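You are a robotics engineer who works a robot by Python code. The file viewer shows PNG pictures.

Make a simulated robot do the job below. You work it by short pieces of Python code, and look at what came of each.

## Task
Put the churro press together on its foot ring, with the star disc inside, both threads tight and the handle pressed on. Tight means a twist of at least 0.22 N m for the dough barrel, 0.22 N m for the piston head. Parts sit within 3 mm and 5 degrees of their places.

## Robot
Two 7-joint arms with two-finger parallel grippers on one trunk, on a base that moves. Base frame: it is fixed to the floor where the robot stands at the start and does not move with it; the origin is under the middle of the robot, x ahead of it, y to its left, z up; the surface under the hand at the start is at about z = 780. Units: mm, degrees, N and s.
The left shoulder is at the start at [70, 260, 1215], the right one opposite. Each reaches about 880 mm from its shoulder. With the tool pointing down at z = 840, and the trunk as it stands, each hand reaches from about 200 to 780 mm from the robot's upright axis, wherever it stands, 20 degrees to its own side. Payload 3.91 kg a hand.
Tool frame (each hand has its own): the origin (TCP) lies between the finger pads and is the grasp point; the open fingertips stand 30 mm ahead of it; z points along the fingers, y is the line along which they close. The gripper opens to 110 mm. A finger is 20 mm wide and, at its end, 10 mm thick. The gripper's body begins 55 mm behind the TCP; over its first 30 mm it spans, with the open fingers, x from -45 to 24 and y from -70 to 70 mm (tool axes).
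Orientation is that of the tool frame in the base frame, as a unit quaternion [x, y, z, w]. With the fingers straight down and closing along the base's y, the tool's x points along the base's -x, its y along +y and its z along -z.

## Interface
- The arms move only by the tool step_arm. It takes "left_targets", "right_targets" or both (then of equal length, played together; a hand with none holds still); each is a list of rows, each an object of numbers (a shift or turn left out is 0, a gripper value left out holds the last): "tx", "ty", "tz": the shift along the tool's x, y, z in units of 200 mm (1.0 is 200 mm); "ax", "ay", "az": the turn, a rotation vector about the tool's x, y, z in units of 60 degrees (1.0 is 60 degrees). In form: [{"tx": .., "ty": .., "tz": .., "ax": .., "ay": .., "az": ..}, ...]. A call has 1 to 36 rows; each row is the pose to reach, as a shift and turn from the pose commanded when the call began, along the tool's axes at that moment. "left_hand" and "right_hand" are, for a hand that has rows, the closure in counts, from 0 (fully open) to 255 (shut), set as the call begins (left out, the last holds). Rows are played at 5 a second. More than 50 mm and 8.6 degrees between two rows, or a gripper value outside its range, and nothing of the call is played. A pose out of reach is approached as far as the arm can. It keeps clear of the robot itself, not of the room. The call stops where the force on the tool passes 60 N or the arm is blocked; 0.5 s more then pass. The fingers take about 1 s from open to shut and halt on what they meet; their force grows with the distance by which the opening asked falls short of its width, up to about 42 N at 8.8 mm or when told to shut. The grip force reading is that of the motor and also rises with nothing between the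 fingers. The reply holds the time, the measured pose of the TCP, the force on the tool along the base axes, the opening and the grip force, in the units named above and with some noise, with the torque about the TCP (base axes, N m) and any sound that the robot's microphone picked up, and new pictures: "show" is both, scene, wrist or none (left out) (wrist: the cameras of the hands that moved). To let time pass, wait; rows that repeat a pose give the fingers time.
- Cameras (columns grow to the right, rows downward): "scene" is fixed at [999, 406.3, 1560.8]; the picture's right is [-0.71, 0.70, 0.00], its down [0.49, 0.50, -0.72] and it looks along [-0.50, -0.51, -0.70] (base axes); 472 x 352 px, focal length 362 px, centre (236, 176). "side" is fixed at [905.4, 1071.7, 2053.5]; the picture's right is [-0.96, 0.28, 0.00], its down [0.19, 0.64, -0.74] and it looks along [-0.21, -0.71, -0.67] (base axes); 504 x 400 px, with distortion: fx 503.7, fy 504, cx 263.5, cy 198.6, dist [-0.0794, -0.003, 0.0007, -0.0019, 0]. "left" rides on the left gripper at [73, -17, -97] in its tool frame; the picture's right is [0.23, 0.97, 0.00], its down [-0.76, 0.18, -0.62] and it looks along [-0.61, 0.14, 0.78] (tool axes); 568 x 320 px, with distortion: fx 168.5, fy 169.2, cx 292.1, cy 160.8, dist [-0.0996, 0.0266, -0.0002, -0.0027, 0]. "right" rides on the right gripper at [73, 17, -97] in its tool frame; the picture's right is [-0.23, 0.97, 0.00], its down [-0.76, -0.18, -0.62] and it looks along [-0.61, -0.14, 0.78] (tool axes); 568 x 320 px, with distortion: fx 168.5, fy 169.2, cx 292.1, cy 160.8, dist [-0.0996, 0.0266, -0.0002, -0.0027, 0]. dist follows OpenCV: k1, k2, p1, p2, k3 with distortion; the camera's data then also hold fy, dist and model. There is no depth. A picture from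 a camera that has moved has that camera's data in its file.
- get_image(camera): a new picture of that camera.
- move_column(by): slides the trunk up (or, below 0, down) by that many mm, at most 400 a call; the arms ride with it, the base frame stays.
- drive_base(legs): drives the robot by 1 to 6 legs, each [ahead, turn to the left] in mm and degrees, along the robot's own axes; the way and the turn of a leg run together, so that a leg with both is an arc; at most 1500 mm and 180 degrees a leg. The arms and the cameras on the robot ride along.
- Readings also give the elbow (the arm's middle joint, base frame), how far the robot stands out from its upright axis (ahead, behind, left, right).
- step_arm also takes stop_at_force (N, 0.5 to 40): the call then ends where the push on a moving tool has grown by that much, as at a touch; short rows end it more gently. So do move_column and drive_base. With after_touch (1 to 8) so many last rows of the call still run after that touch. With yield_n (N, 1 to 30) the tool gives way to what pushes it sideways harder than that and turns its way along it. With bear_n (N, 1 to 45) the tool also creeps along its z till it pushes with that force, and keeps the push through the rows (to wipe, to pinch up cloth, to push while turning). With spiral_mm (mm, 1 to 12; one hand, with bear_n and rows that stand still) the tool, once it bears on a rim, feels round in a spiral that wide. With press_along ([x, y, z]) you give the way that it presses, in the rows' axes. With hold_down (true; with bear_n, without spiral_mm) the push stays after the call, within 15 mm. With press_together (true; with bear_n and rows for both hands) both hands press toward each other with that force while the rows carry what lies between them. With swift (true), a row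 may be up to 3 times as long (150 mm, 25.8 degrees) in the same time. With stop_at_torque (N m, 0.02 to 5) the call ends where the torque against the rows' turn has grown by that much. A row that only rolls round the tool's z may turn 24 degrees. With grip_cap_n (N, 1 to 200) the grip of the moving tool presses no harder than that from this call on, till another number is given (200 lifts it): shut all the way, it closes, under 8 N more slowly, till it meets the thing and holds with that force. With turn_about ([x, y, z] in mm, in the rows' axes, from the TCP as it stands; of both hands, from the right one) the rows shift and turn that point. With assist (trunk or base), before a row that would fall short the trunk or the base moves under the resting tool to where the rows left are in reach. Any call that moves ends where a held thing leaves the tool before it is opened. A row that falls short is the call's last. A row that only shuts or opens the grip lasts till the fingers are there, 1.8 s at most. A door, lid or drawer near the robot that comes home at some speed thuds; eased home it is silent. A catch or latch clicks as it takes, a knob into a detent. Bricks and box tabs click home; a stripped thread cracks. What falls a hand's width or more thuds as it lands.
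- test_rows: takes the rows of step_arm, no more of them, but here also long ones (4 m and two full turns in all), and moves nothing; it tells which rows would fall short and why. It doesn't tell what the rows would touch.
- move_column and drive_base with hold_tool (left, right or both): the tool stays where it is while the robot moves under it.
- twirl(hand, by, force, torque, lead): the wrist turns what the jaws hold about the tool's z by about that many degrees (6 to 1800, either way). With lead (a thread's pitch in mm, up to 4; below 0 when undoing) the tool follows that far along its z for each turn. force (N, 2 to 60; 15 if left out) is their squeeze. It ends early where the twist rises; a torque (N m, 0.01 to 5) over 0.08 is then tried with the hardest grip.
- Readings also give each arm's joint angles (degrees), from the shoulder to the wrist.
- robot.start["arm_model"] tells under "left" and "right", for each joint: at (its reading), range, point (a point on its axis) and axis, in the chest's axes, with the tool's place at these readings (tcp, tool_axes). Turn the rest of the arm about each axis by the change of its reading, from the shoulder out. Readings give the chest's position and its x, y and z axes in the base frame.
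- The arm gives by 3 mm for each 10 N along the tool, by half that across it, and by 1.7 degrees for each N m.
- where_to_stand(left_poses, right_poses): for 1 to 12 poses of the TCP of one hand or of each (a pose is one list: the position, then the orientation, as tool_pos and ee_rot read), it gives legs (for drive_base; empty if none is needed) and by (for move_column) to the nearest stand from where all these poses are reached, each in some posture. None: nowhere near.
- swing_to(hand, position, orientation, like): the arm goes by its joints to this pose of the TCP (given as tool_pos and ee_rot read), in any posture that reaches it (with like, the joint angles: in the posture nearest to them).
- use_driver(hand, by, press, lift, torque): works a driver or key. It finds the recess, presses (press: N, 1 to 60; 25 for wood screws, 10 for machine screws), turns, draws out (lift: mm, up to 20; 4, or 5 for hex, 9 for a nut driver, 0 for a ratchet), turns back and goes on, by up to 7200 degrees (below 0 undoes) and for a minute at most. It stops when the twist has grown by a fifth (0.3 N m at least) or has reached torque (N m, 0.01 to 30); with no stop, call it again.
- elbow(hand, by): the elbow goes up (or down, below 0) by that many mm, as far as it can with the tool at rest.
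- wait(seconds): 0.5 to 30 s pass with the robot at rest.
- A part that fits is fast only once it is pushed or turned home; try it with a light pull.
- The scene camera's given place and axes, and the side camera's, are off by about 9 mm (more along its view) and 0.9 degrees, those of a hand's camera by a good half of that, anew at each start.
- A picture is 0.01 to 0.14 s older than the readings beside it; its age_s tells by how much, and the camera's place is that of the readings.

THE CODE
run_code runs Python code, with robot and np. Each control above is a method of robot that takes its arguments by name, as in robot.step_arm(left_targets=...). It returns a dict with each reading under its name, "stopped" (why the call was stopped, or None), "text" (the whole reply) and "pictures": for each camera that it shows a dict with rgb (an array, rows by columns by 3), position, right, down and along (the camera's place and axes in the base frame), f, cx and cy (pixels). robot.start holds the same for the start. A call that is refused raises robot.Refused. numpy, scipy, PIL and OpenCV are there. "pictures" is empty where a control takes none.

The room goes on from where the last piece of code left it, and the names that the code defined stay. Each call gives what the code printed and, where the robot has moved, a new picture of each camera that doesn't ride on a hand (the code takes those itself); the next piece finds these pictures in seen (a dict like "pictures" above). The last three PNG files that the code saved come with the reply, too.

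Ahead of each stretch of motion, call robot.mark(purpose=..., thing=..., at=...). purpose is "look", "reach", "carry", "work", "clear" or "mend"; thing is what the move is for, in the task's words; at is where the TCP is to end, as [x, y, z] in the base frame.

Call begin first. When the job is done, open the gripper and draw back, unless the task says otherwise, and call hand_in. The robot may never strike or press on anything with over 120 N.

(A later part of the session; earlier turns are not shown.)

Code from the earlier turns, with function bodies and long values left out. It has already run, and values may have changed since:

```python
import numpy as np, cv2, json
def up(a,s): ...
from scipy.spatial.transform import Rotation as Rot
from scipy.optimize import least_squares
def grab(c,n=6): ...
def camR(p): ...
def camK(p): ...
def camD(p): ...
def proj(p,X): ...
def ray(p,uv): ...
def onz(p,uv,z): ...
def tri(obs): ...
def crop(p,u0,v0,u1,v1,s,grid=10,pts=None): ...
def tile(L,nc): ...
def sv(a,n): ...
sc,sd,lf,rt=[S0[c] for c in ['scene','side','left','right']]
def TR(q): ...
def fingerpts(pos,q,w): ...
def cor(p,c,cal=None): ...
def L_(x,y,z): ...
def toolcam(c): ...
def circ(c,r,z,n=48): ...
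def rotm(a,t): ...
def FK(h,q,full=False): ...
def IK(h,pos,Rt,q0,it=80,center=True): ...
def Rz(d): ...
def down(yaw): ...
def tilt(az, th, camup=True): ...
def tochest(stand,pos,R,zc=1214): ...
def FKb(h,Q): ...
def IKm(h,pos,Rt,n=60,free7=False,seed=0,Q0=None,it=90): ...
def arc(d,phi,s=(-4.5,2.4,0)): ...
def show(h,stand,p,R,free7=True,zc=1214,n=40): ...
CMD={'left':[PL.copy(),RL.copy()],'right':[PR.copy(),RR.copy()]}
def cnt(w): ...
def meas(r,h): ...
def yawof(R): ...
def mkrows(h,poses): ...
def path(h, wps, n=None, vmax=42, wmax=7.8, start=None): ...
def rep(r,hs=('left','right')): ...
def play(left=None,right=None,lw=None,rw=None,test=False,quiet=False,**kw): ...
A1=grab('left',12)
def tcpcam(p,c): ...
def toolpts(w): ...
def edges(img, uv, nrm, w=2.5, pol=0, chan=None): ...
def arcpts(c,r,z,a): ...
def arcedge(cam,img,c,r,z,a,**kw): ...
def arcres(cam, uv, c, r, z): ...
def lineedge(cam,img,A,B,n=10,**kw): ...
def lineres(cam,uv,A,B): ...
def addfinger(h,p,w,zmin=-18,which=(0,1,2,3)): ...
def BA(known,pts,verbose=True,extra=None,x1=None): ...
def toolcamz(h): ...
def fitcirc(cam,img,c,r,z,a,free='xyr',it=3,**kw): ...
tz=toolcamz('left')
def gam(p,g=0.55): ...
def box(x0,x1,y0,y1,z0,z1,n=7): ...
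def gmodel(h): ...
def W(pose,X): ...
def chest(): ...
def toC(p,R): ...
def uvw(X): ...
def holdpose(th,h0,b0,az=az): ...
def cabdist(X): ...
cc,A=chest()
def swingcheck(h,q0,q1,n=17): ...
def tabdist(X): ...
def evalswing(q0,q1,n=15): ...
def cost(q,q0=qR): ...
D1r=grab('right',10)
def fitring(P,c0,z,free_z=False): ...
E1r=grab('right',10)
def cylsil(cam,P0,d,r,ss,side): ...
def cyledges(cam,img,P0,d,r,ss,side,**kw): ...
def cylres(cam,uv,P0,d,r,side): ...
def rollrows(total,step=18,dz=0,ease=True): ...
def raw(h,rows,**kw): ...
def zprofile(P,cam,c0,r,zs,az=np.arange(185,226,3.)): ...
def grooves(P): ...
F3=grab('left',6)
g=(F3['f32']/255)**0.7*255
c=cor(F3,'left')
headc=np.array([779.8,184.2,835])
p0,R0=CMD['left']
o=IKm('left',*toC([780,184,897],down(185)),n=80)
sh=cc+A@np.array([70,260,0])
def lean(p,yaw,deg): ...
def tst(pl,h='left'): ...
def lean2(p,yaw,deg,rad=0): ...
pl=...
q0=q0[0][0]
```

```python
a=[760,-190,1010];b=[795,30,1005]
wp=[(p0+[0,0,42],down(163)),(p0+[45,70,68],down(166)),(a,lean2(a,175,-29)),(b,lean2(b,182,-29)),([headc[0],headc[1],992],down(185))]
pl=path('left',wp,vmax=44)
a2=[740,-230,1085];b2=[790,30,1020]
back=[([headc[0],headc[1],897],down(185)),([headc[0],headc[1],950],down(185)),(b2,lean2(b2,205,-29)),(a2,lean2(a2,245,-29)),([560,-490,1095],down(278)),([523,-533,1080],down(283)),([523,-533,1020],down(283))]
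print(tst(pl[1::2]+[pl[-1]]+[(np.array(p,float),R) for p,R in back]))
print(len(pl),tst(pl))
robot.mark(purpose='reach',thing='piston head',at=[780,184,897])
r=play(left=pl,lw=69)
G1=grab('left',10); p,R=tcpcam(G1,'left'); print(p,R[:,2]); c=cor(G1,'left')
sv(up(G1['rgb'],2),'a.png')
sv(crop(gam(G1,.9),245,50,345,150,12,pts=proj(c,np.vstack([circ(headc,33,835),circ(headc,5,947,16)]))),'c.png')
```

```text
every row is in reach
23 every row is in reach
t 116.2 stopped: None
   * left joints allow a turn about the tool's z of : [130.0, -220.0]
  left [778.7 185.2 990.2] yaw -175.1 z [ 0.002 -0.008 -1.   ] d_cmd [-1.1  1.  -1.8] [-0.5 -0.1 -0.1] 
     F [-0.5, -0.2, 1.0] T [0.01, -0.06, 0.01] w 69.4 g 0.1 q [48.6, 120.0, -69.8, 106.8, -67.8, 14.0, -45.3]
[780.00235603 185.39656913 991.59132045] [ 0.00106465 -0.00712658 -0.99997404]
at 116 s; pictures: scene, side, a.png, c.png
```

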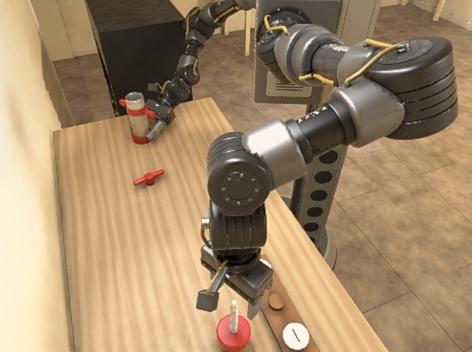

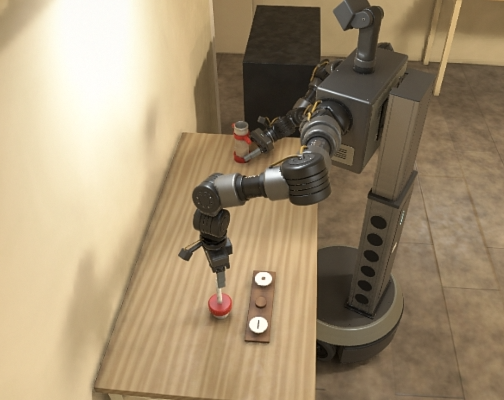

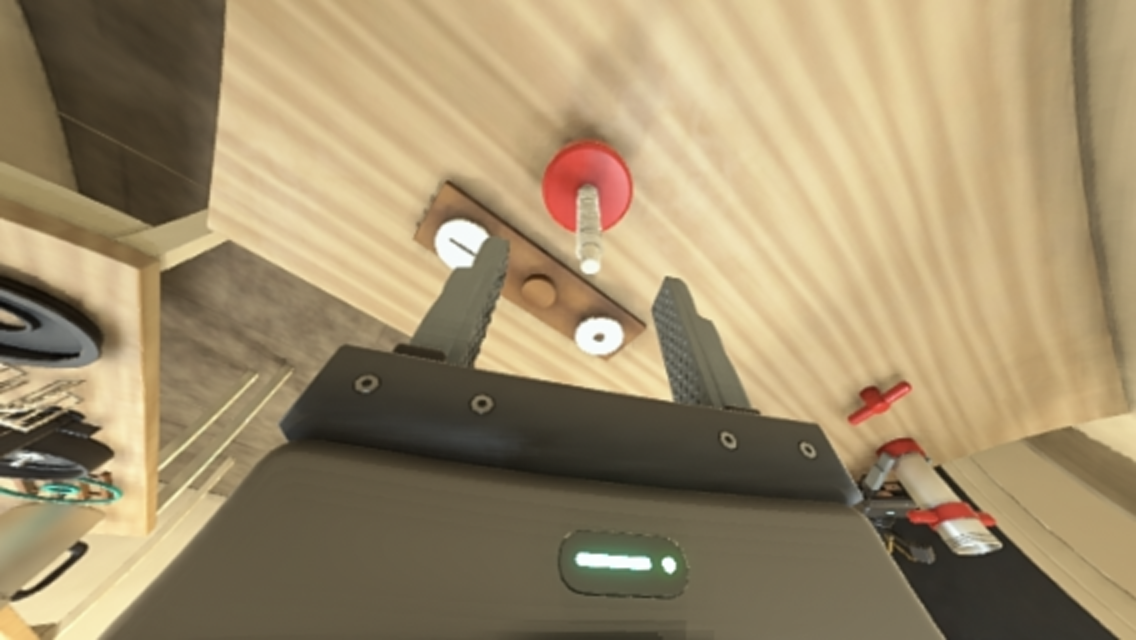

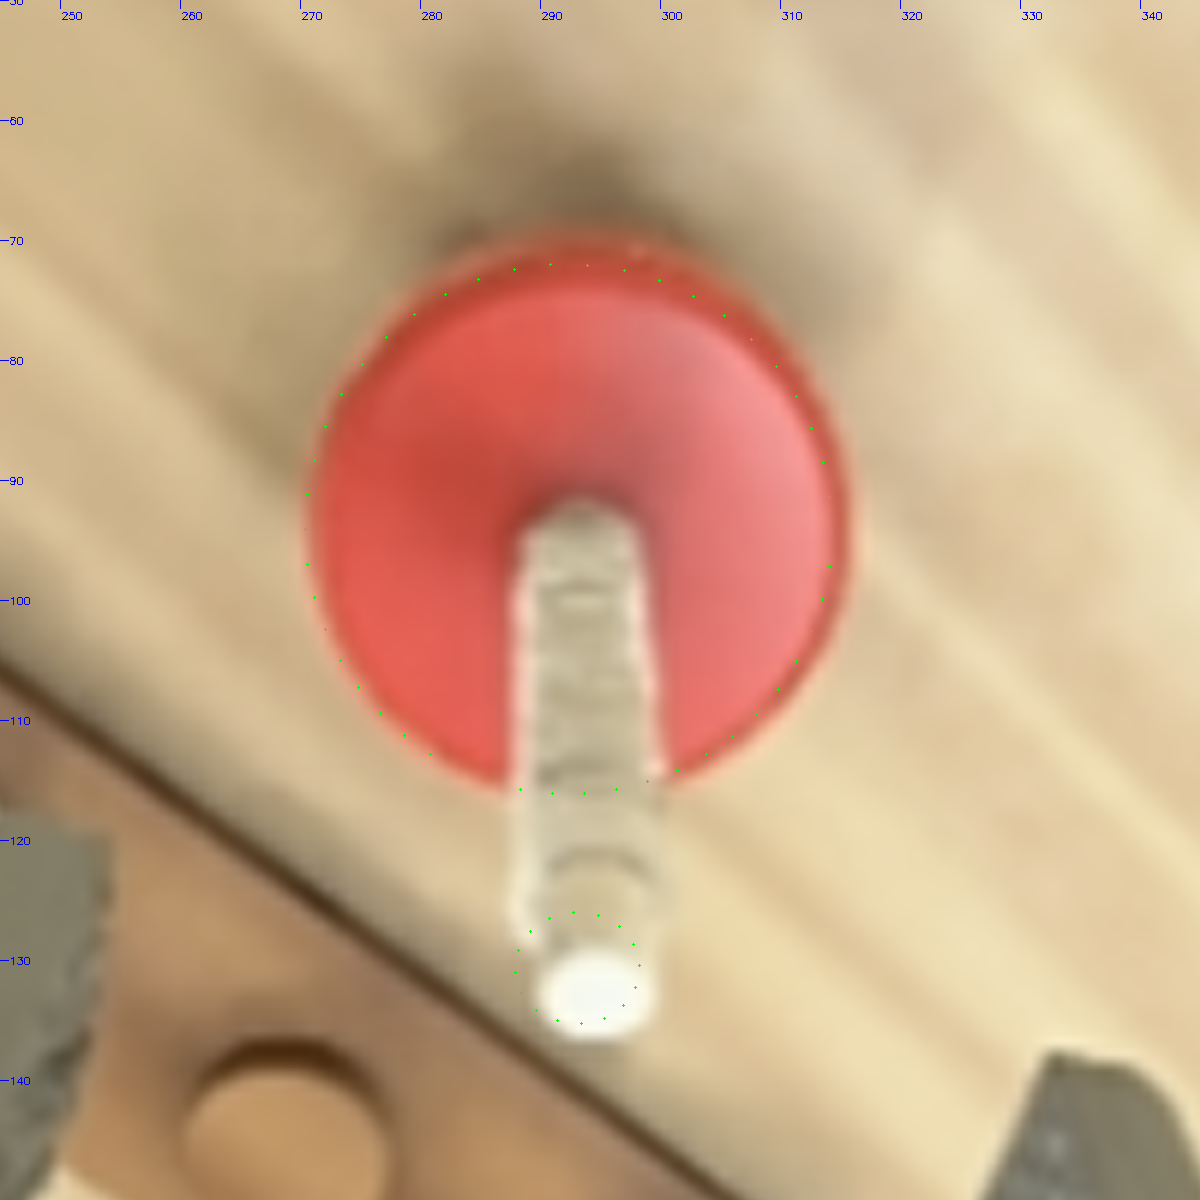

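```python
g=(G1['f32']/255)**0.9*255; camaz=np.degrees(np.arctan2(*(c['position']-headc)[1::-1]))
for z in(830,833): print(fitcirc(c,g,headc,33.5,z,camaz+np.r_[np.arange(70,155,5.),np.arange(205,290,5.)],chan=[1,-1,0],pol=-1,w=2)[:2])
print(fitcirc(c,g,headc,31,835,camaz+np.r_[np.arange(-100,101,5.)],chan=[1,1,1],pol=-1,w=1.5)[:2])
for z in(945,947,949): print(onz(c,[(294.6,132.8)],z).round(1))
print(tri([(c,(294.6,132.8)),(cor(A1,'left'),(2,271)),(cor(rt,'right'),(559.5,159.3)),(cor(sd,'side'),(217,277)),(cor(sc,'scene'),(233.3,301.5))]))
cA=cor(A1,'left'); hc=np.array([779,183.8])
M=np.vstack([circ(hc,33.5,833),circ(hc,33.5,815),circ(hc,24.5,780),circ(hc,24.5,790),circ(hc,7,925,24),circ(hc,4.8,947,24)])
sv(tile([crop(A1,120,85,230,175,7,pts=proj(cA,M)),crop(A1,0,200,110,290,7,pts=proj(cA,M)),crop(E1r,0,10,110,105,7,pts=proj(cor(E1r,'right'),M)),crop(D1r,10,10,125,100,7,pts=proj(cor(D1r,'right'),M))],2),'c.png')
```

```text
({'x': 779.03, 'y': 182.22, 'r': 34.71, 'z': 830.0}, 0.08)
({'x': 779.87, 'y': 182.54, 'r': 34.31, 'z': 833.0}, 0.08)
({'x': 780.44, 'y': 182.29, 'r': 30.43, 'z': 835.0}, 0.35)
[[777.1 181.7 945. ]]
[[778.1 182.1 947. ]]
[[779.2 182.5 949. ]]
(array([778.5627175 , 182.57660557, 946.8726717 ]), [array([-0.4, -0.6]), array([-1.3, -0.6]), array([-0.3,  0.3]), array([ 0.3, -0.2]), array([0.2, 0. ])])
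at 116 s; pictures: c.png
```

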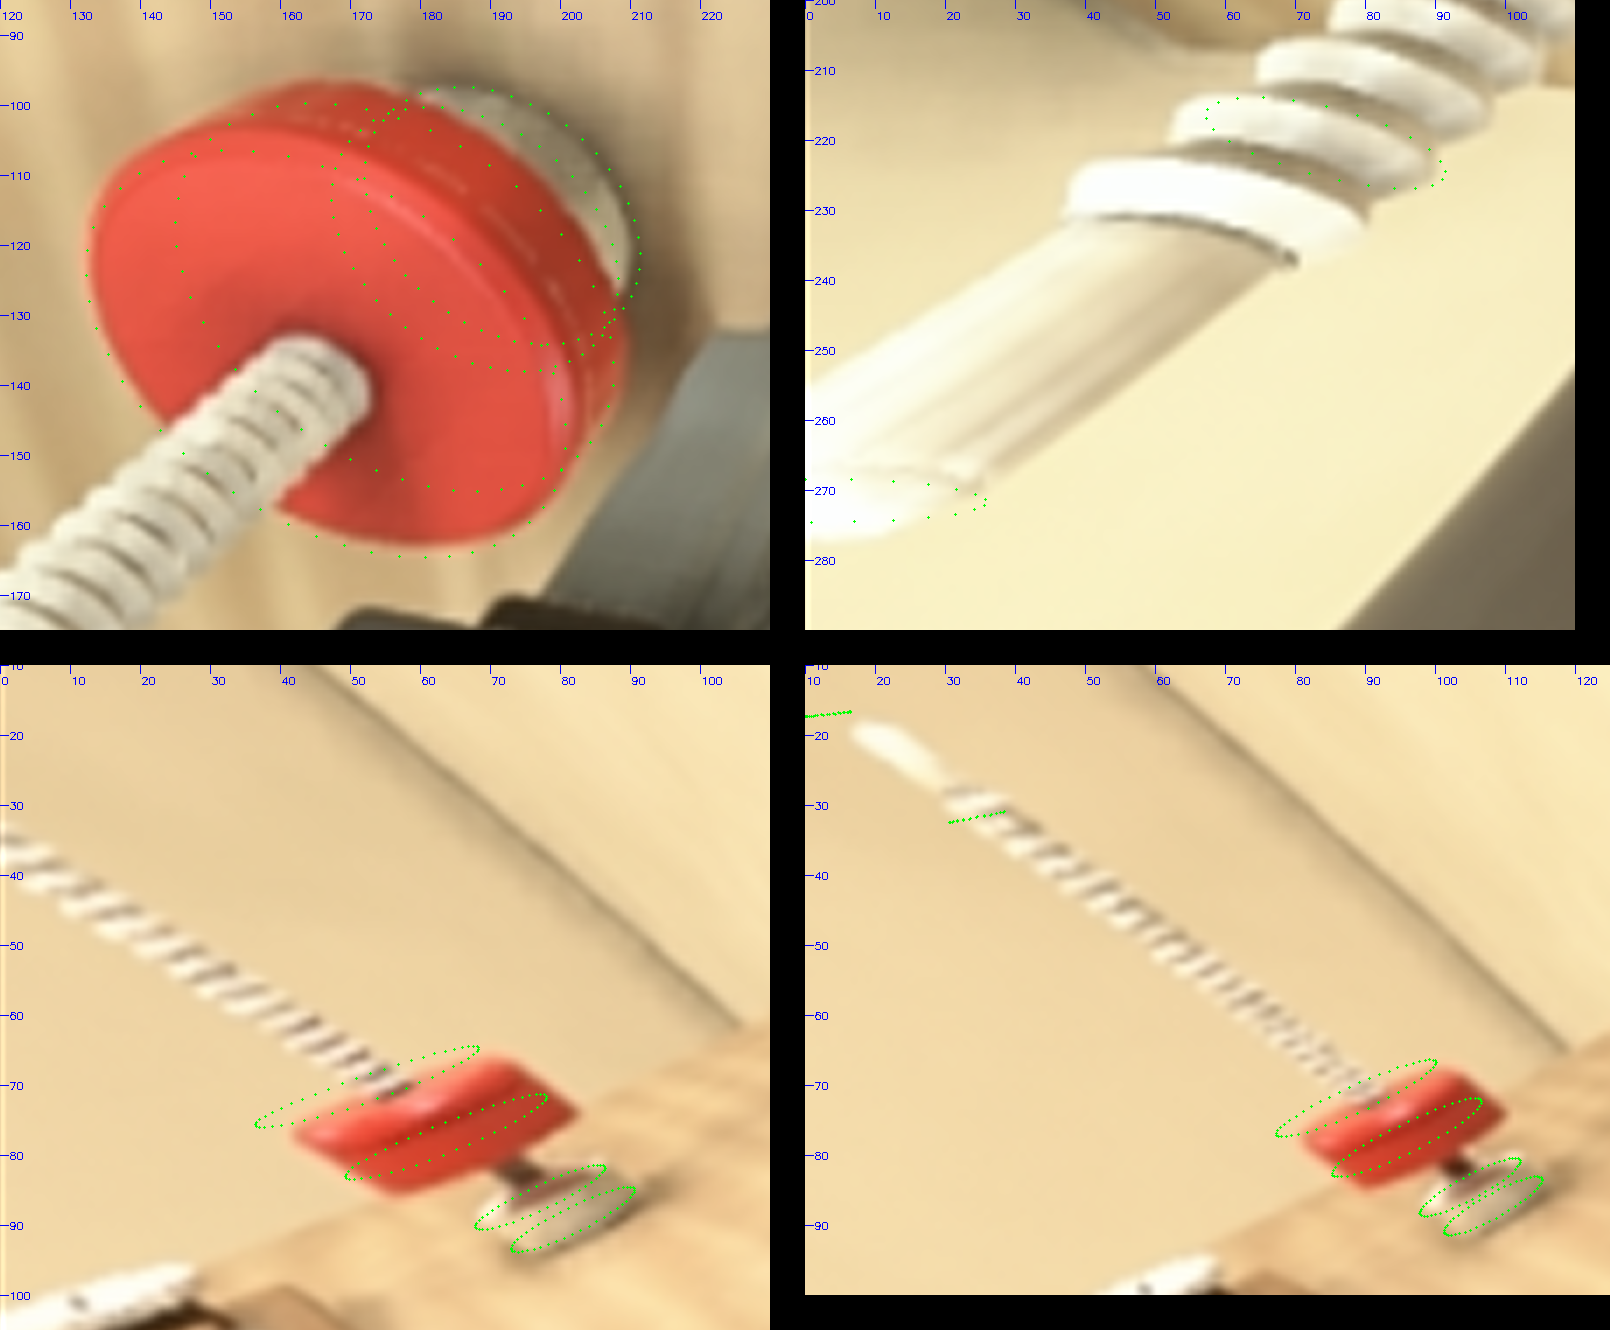

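```python
zax=(R[:,2]+meas(r,'left')[1][:,2])/2; Rc=Rot.from_rotvec(np.cross(zax,[0,0,-1])).as_matrix()
p0,R0=CMD['left']; R1=Rc@R0; tg=p0+np.array([779.0,182.4,899.5])-p
r=play(left=path('left',[(np.r_[tg[:2],960],R1),(tg,R1)],vmax=25),lw=30)
G2=grab('left',10); p,R=tcpcam(G2,'left'); print(p,R[:,2])
g=(G2['f32']/255)**0.9*255
for z in(-67,-70): print(fitcirc(tz,g,(0,0),34.3,z,np.r_[np.arange(75,105,4.),np.arange(258,290,4.)],chan=[1,-1,0],pol=-1,w=2.5)[:2])
sv(crop(gam(G2,.9),235,65,355,200,9,pts=proj(tz,np.vstack([circ((0,0),34.3,-69),circ((0,0),34.3,-88),circ((0,0),7,-67,20),circ((0,0),7,0,20)]))),'c.png')
```

```text
t 117.7 stopped: None
   * left joints allow a turn about the tool's z of : [130.0, -220.0]
  left [779.8 181.6 898. ] yaw -175.1 z [-0.004  0.002 -1.   ] d_cmd [ 1.   0.4 -1.9] [-0.3  0.1 -0.1] 
     F [0.5, 0.4, 0.6] T [0.02, 0.01, -0.04] w 30.1 g 0.0 q [49.7, 113.0, -85.1, 104.6, -54.9, 6.5, -44.1]
[779.50815372 181.85734573 900.07195204] [-4.06377258e-03  8.05343437e-04 -9.99991419e-01]
({'x': 0.73, 'y': 0.13, 'r': 34.05, 'z': -67.0}, 0.03)
({'x': -0.6, 'y': -0.19, 'r': 34.66, 'z': -70.0}, 0.03)
at 118 s; pictures: scene, side, c.png
```

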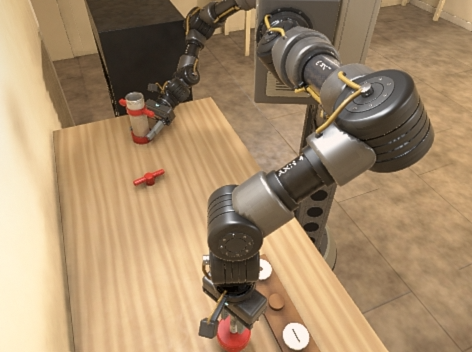

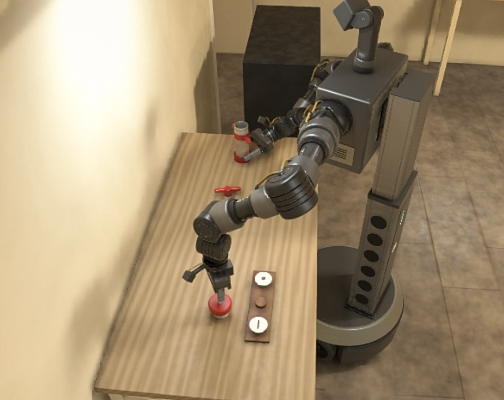

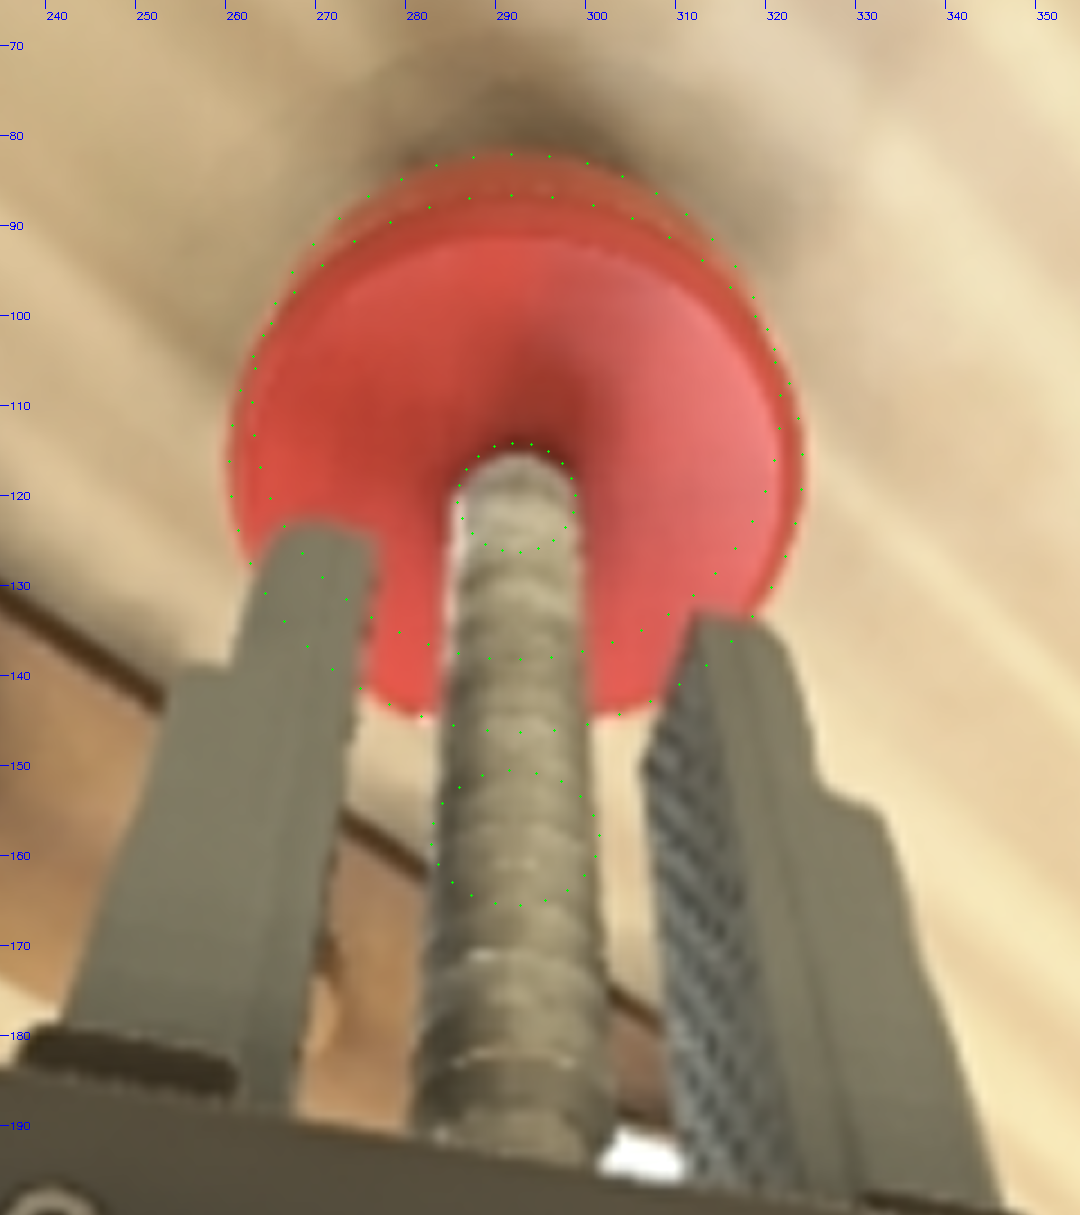

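```python
r=play(left=[tuple(CMD['left'])],lw=0,grip_cap_n=200)
G3=grab('left',8)
p0,R0=CMD['left']
hov=np.array([523.8,-533.0,p0[2]+175])
pl=path('left',[(p0+[0,0,45],R0),(b2,lean2(b2,205,-29)),(a2,lean2(a2,245,-29)),([565,-485,1098],down(276)),(hov+[0,0,9],down(283)),(hov,down(283))],vmax=42)
t=tst(pl); print(len(pl),t)
if 10<r['left_grip_width']<16 and 'every row' in t:
    robot.mark(purpose='carry',thing='piston head',at=[524,-533,1045])
    r=play(left=pl)
    H1=grab('left',10);H1r=grab('right',6);H1s=grab('scene',10);H1d=grab('side',10); print(tcpcam(H1,'left'))
    sv(tile([crop(gam(G3,.8),235,55,355,200,7),crop(gam(H1,.8),235,55,355,200,7)],2),'a.png')
    sv(tile([crop(gam(H1s,.7),100,40,175,150,9),crop(gam(H1d,.7),210,80,275,170,11)],2),'c.png')
```

```text
t 118.5 stopped: None
   * left_mean force : [0.2, -0.37, 0.15]
   * right_mean force : [-0.29, -0.06, 0.03]
   * left joints allow a turn about the tool's z of : [130.0, -220.0]
  left [780.2 181.3 898.2] yaw -175.1 z [ 0.004  0.006 -1.   ] d_cmd [ 1.4  0.1 -1.7] [-0.1 -0.3 -0.1] 
     F [0.4, -0.3, 1.0] T [-0.04, -0.01, -0.01] w 13.2 g 42.3 q [49.7, 113.0, -85.0, 104.9, -54.9, 5.9, -43.8]
23 every row is in reach
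t 125.6 stopped: None
   * left joints allow a turn about the tool's z of : [340.0, -20.0]
  left [ 525.8 -532.2 1074.4] yaw -77.2 z [-0.005 -0.006 -1.   ] d_cmd [ 2.   0.8 -0.5] [-0.4  0.3 -0.2] 
     F [0.3, -0.3, -1.1] T [0.0, 0.01, 0.0] w 13.2 g 42.0 q [119.1, 1.0, -110.6, 91.4, -68.8, 28.4, 150.1]
(array([ 526.83020098, -532.56223001, 1073.83795477]), array([[-0.22188477,  0.97506218, -0.00457159],
       [ 0.97506224,  0.22185799, -0.00571415],
       [-0.0045574 , -0.00572547, -0.99997322]]))
at 126 s; pictures: scene, side, a.png, c.png
```

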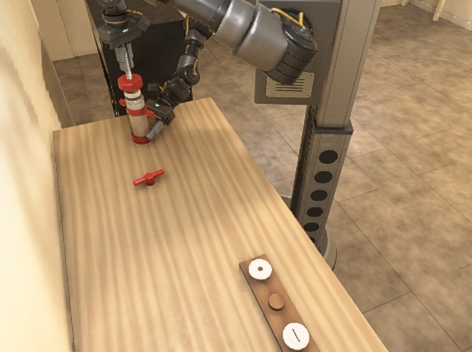

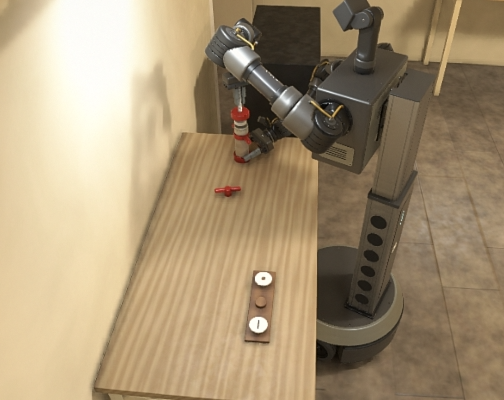

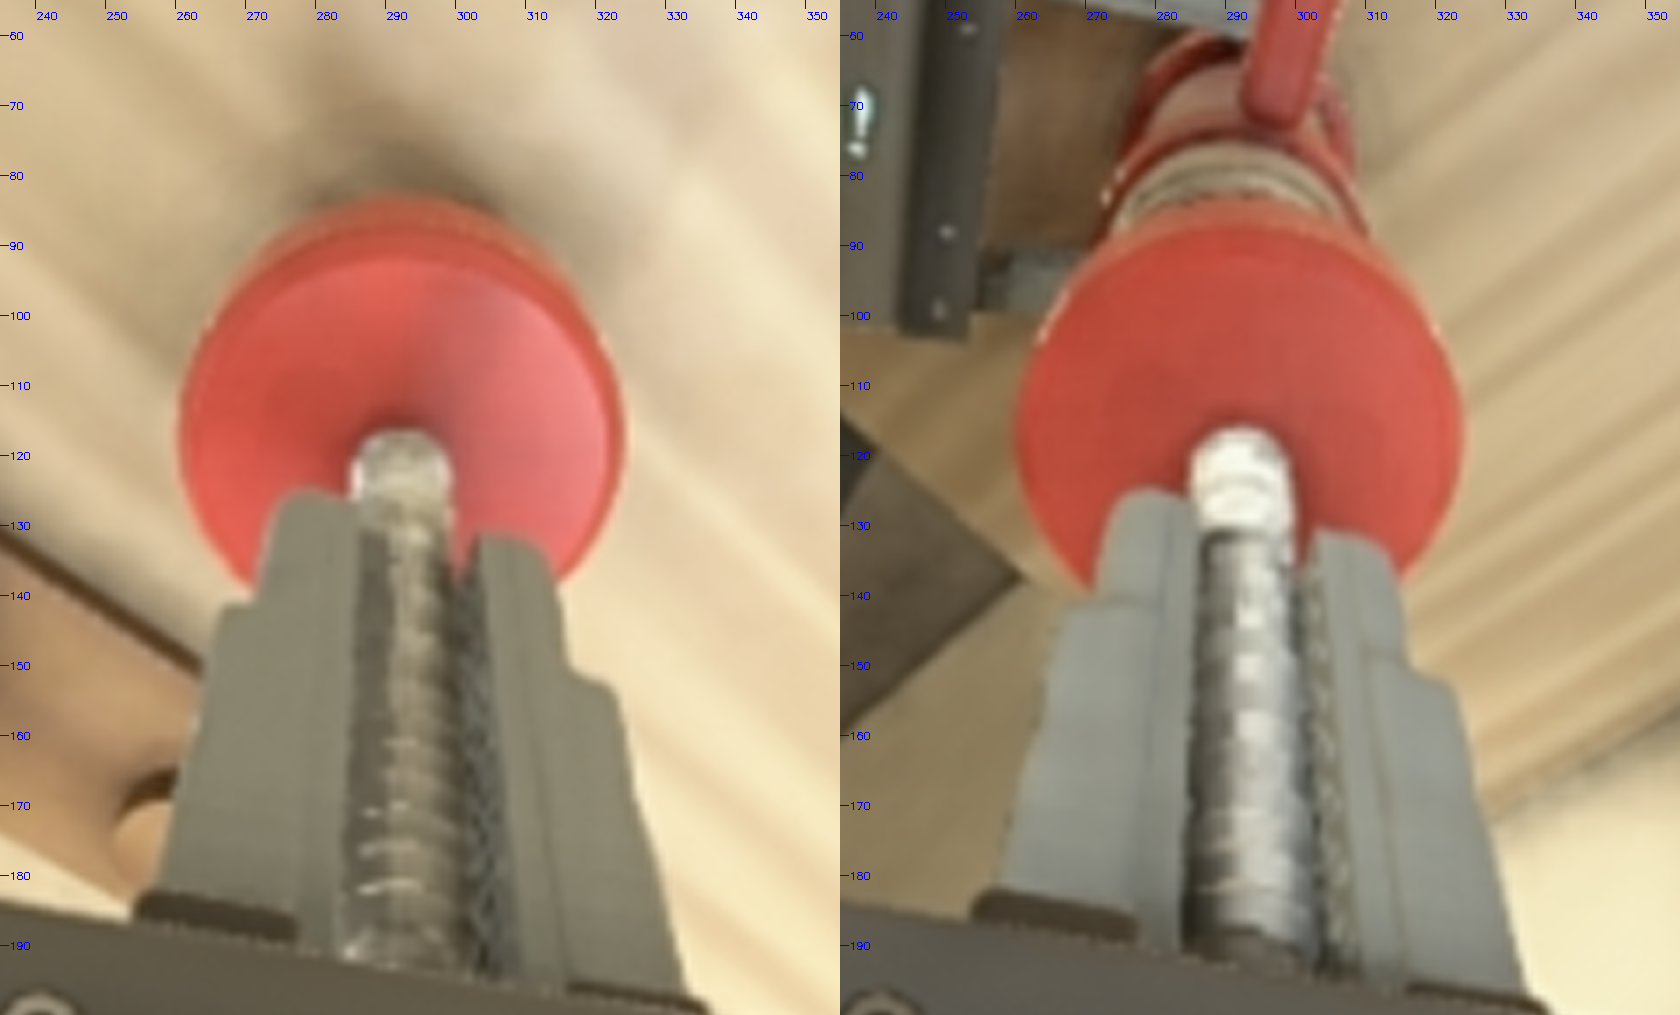

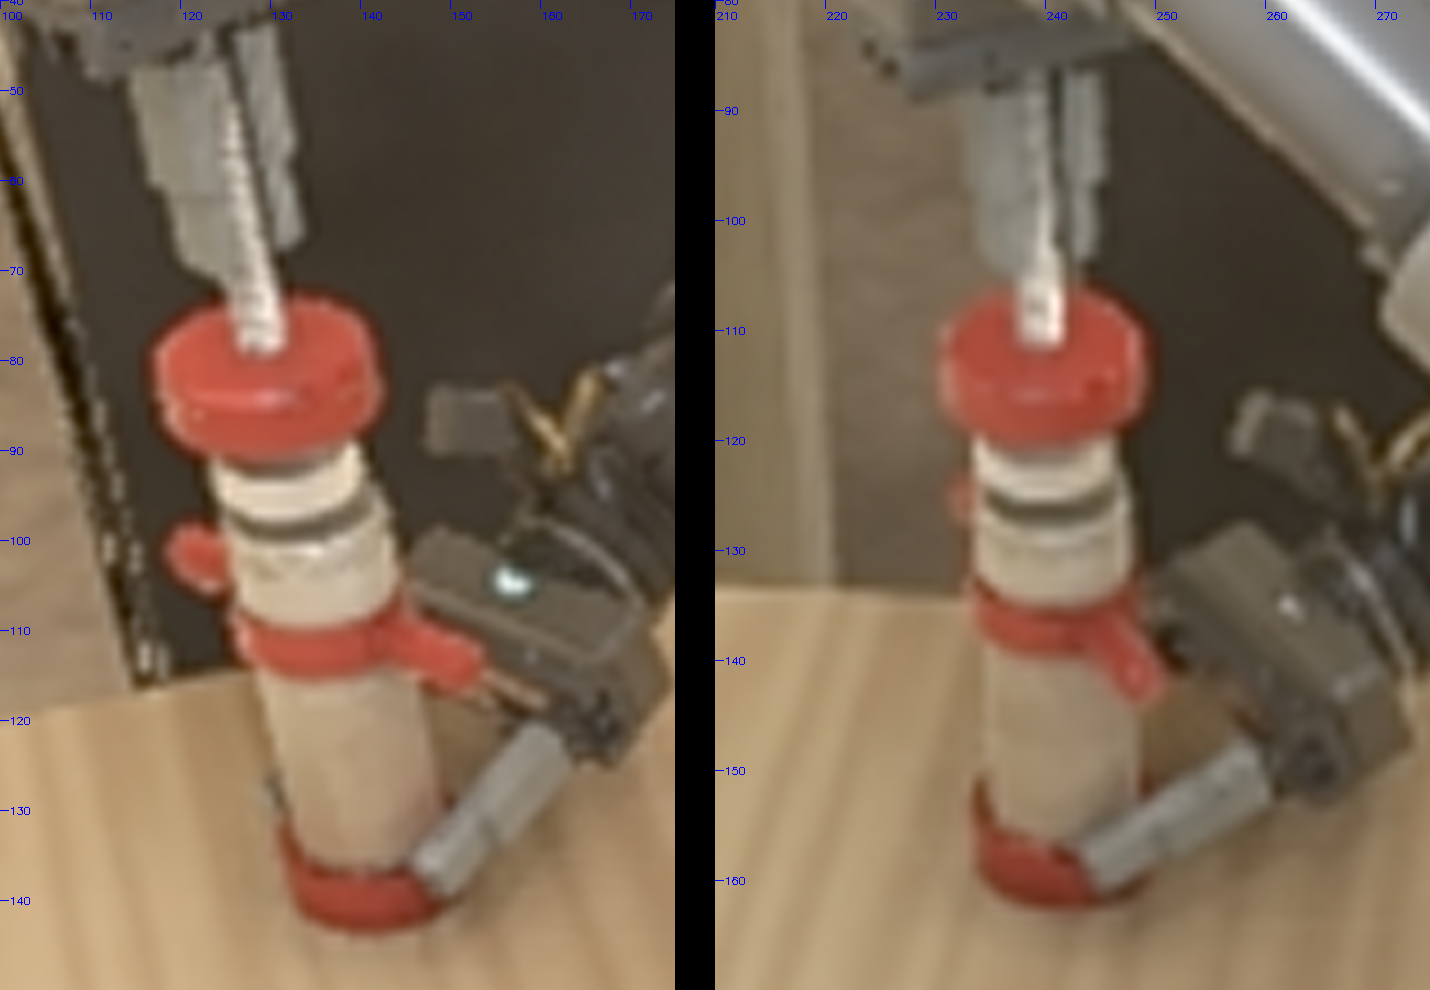

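```python
pH,RH=tcpcam(H1,'left'); c=cor(H1,'left'); g=(H1['f32']/255)**0.8*255
bc=np.array([524.5,-532.7]); camaz=np.degrees(np.arctan2(*(c['position'][:2]-bc)[::-1])); print(camaz)
o1,e1,U1=fitcirc(c,g,bc,27.3,911,camaz+np.r_[np.arange(-70,71,5.)],free='xy',chan=[0,1,1],pol=-1,w=2); print('collar',o1,e1)
o2,e2,U2=fitcirc(c,g,bc,25.3,944.5,camaz+np.r_[np.arange(-40,41,5.)],free='xy',chan=[1,1,1],pol=1,w=1.5); print('mouth',o2,e2)
o3,e3,U3=fitcirc(tz,g,(0,0),34.3,-68.5,np.r_[np.arange(65,125,4.),np.arange(240,295,4.)],free='xyr',chan=[1,-1,0],pol=-1,w=2.5); print('cap',o3,e3)
print('piston foot',pH+RH@np.array([o3['x'],-o3['y'],120]))
# same fit on the picture taken while the barrel was centred in the fingers
cF=cor(F3,'left'); az3=np.degrees(np.arctan2(*(cF['position'][:2]-bc)[::-1]))
for z in(909,911,913): print(fitcirc(cF,(F3['f32']/255)**0.8*255,bc,27.3,z,az3+np.r_[np.arange(-65,66,5.)],free='xy',chan=[0,1,1],pol=-1,w=2)[:2])
for n,P in(('scene',H1s),('side',H1d)):
    cs=cor(P,n); gg=(P['f32']/255)**0.8*255
    for nm,zz,rr in(('piston',np.array([957,959,961.]),24.5),('barrel',np.array([925,930,935,940.]),27.3),('cap',np.array([990,994,998.]),34.3)):
        Us=[cyledges(cs,gg,np.r_[bc,0],[0,0,1],rr,zz,s,w=1.5) for s in(1,-1)]
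        v=cs['position'][:2]-bc; v/=np.linalg.norm(v); lat=np.array([-v[1],v[0]])
        s=least_squares(lambda x:np.r_[cylres(cs,Us[0],np.r_[bc+x[0]*lat,0],[0,0,1],x[1],1),cylres(cs,Us[1],np.r_[bc+x[0]*lat,0],[0,0,1],x[1],-1)],[0,rr]); print(n,nm,lat.round(2),s.x.round(2))
sv(crop(gam(H1,.8),255,45,330,125,14,pts=np.vstack([U1,U2,U3])),'a.png')
```

```text
114.57337694458226
collar {'x': 524.04, 'y': -534.65, 'r': 27.3, 'z': 911.0} 0.2
mouth {'x': 523.61, 'y': -534.06, 'r': 25.3, 'z': 944.5} 0.5
cap {'x': -0.77, 'y': 0.3, 'r': 34.34, 'z': -68.5} 0.55
piston foot [ 526.15994285 -534.06528278  953.84639471]
({'x': 521.61, 'y': -533.97, 'r': 27.3, 'z': 909.0}, 0.2)
({'x': 522.28, 'y': -533.98, 'r': 27.3, 'z': 911.0}, 0.12)
({'x': 522.94, 'y': -534.01, 'r': 27.3, 'z': 913.0}, 0.1)
scene piston [-0.89  0.45] [-3.13 25.29]
scene barrel [-0.89  0.45] [-0.06 27.67]
scene cap [-0.89  0.45] [-2.88 36.2 ]
side piston [-0.97  0.23] [-2.16 25.02]
side barrel [-0.97  0.23] [ 0.37 27.35]
side cap [-0.97  0.23] [-1.81 36.13]
at 126 s; pictures: a.png
```

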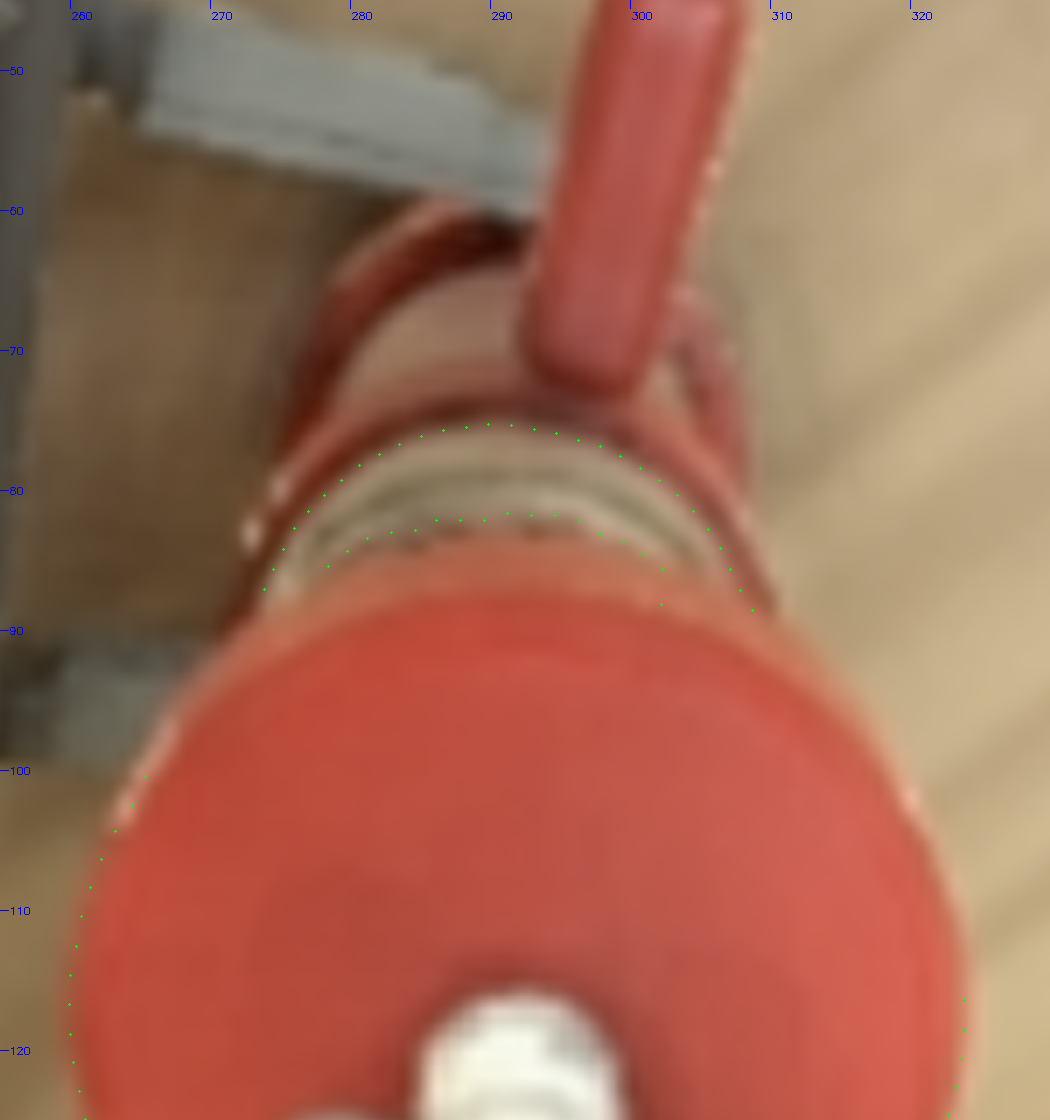

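```python
p0,R0=CMD['left']; Rc=Rot.from_rotvec(np.cross([-0.0047,-0.0058,-1],[0,0,-1])).as_matrix()
foot=p0+[0,0,-120]; p1=foot+Rc@(p0-foot)+[-2.4,0.3,0]; R1=Rc@R0; print(p1-p0)
rows=[(p1+[0,0,-z],R1) for z in(1.5,5,7.5,10,12.5,16,21,26,31,35,38,40,42,44,46,48,50,52,54)]
r=play(left=rows,stop_at_force=4)
print(r['right_ft_force'],r['right_wrist_torque'])
H2=grab('left',8);H2s=grab('scene',8);H2d=grab('side',8); print(tcpcam(H2,'left')[0])
sv(tile([crop(gam(H2,.8),245,45,345,155,8),crop(gam(H2s,.7),105,55,170,150,9),crop(gam(H2d,.7),215,90,270,170,11)],3),'c.png')
```

```text
[-2.96399476 -0.39599354 -0.00334378]
t 129.7 stopped: stopped in row 18 (left hand): the force on the tool changed by as much as was asked; the commanded pose now lies on the row's line, as far along as the tool got
   * left joints allow a turn about the tool's z of : [340.0, -20.0]
   * stopped in row 18 (left hand) : the force on the tool changed by as much as was asked; the commanded pose now lies on the row's line, as far along as the tool got
  left [ 520.8 -532.3 1027. ] yaw -77.2 z [ 0.007  0.005 -1.   ] d_cmd [-0.   1.1  6.1] [-0.  -0.1 -0.2] 
     F [1.6, 0.3, -0.4] T [0.06, -0.08, -0.04] w 13.2 g 41.6 q [114.8, -0.3, -112.8, 92.2, -66.4, 23.9, 152.0]
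[-0.1, 0.7, -0.5] [-0.08, -0.07, 0.01]
[ 521.81641954 -533.90846167 1028.3777065 ]
at 130 s; pictures: scene, side
```

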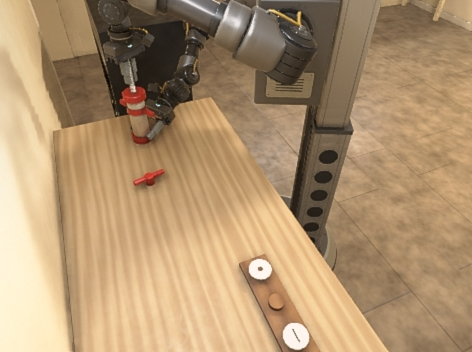

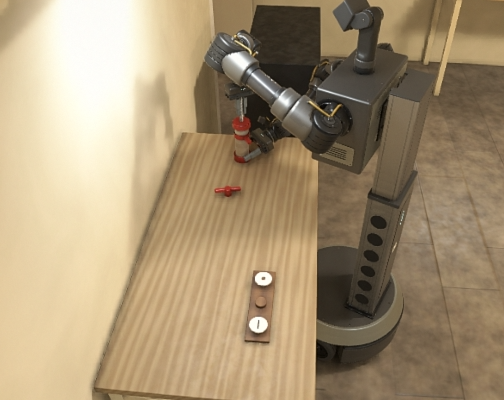

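```python
print(tcpcam(H2,'left')[1][:,2])
sv(tile([crop(gam(H2,.8),245,45,345,155,6),crop(gam(H2s,.7),105,55,170,150,7),crop(gam(H2d,.7),215,90,270,170,8)],3),'c.png')
c=cor(H2,'left'); pH,RH=tcpcam(H2,'left'); g=(H2['f32']/255)**0.8*255
o1,e1,U1=fitcirc(c,g,bc,27.3,911,camaz+np.r_[np.arange(-40,41,5.)],free='xy',chan=[0,1,1],pol=-1,w=2); print('collar',o1,e1,'cap',pH+RH@np.array([-0.77,-0.3,85]))
def latfit(P,n,items):
    cs=cor(P,n); gg=(P['f32']/255)**0.8*255
    for nm,zz,rr in items:
        Us=[cyledges(cs,gg,np.r_[bc,0],[0,0,1],rr,np.array(zz,float),s,w=1.5) for s in(1,-1)]
        v=cs['position'][:2]-bc; v/=np.linalg.norm(v); lat=np.array([-v[1],v[0]])
        s=least_squares(lambda x:np.r_[cylres(cs,Us[0],np.r_[bc+x[0]*lat,0],[0,0,1],x[1],1),cylres(cs,Us[1],np.r_[bc+x[0]*lat,0],[0,0,1],x[1],-1)],[0,rr]); print(n,nm,lat.round(2),s.x.round(2))
for n,P in(('scene',H2s),('side',H2d)): latfit(P,n,(('barrel',[840,850,860,870],27.3),('cap',[944,948,952],35),('rod',[975,980,985,990],7)))
```

```text
[ 0.00463861  0.00259694 -0.99998587]
collar {'x': 522.45, 'y': -533.51, 'r': 27.3, 'z': 911.0} 0.66 cap [ 522.08773505 -534.5048947   943.37621501]
scene barrel [-0.89  0.45] [-0.66 27.52]
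scene cap [-0.89  0.45] [ 0.87 36.19]
scene rod [-0.89  0.45] [0.99 7.73]
side barrel [-0.97  0.23] [ 0.26 27.99]
side cap [-0.97  0.23] [ 1.4 36.5]
side rod [-0.97  0.23] [3.61 6.51]
at 130 s; pictures: c.png
```

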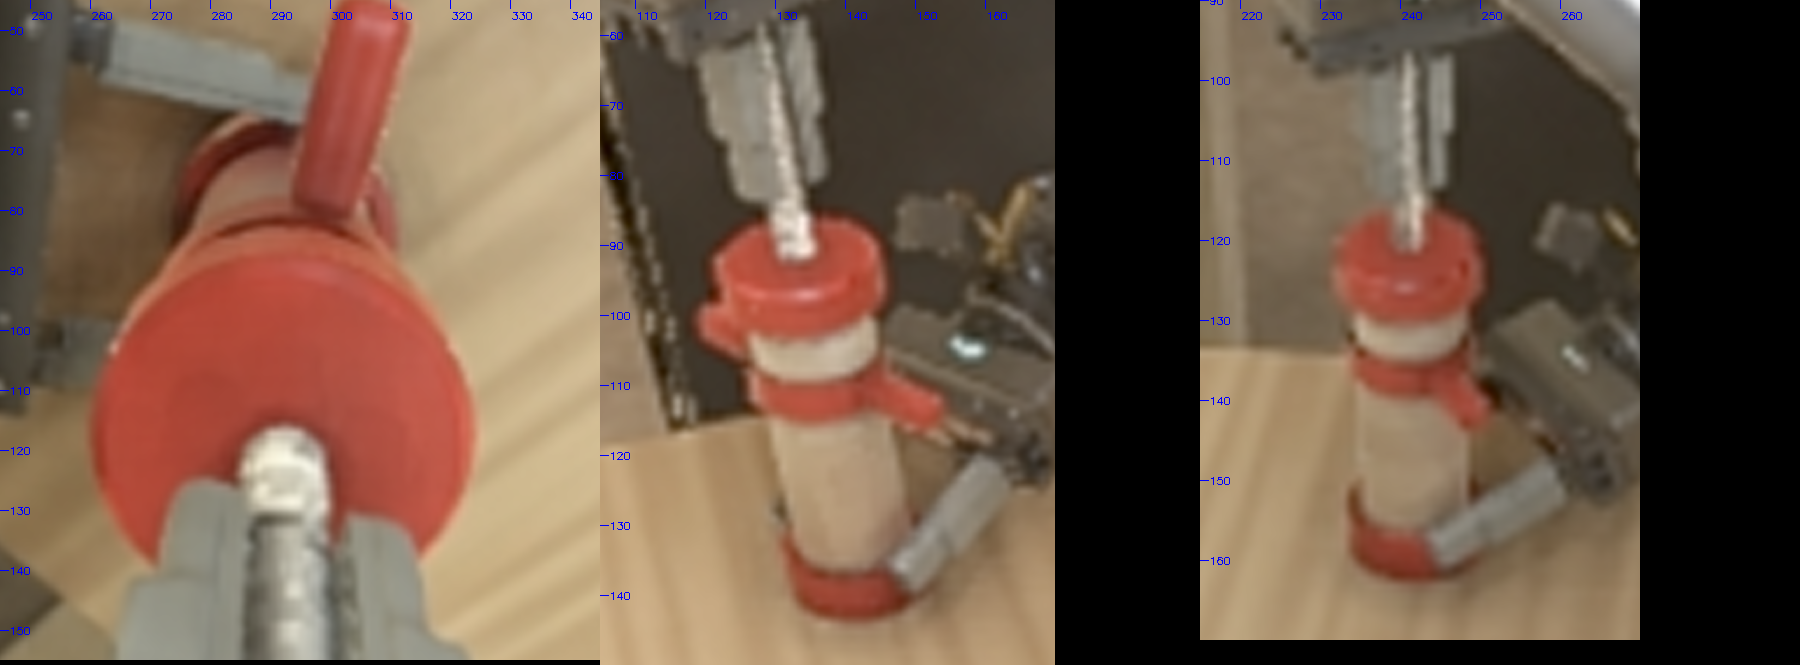

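```python
p0,R0=CMD['left']; Rc=Rot.from_rotvec(np.cross([0.0045,0.003,-1],[0,0,-1])).as_matrix(); p1=p0+[1.1,0.5,0]; R1=Rc@R0
angs=[3]+[3+x['az']*60 for x in rollrows(307,18)]
rows=mkrows('left',[(p1,R1@Rz(a)) for a in angs])
print(robot.test_rows(left_targets=rows)['text'])
robot.mark(purpose='work',thing='piston head',at=[523,-533,1020])
r=raw('left',rows,bear_n=4,stop_at_torque=0.12)
I1=grab('left',8);I1s=grab('scene',8);I1d=grab('side',8); print(tcpcam(I1,'left')[0],tcpcam(I1,'left')[1][:,2])
sv(tile([crop(gam(I1,.8),245,45,345,155,6),crop(gam(I1s,.7),105,55,170,150,7),crop(gam(I1d,.7),215,90,270,170,8)],3),'c.png')
```

```text
left hand would fall short: row 13, 14, 15, 16, 17, 18, 19, 20, 21 (row 13: joint 5, 7 at its end (1 is at the shoulder); short by 2.0 mm and 145.0 degrees; another posture of the arm reaches the last pose; with assist the robot looks for a place from which the rows are in reach)
t 135.6 stopped: None
   * left joints allow a turn about the tool's z of : [30.0, -330.0]
  left [ 522.2 -533.1 1026.1] yaw -27.1 z [ 0.  0. -1.] d_cmd [0. 0. 0.] [0. 0. 0.] 
     F [1.3, -1.0, 3.9] T [0.06, -0.04, 0.05] w 13.2 g 42.5 q [133.2, -14.0, -147.9, 97.5, -17.5, 34.5, -138.4]
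  right [ 505.3 -537.6  812.7] yaw -167.2 z [ 0.931  0.212 -0.297] d_cmd [ 0.3 -0.6 -0.3] [ 0.1  0.3 -0.2] 
     F [-1.2, 1.0, 0.1] T [-0.11, 0.05, 0.01] w 68.6 g 42.5 q [54.9, 29.7, -110.4, 99.1, 22.9, -13.3, -123.3]
[ 521.88766804 -534.08720061 1025.11847601] [ 3.19264911e-04  2.64310708e-04 -9.99999914e-01]
at 136 s; pictures: scene, side, c.png
```

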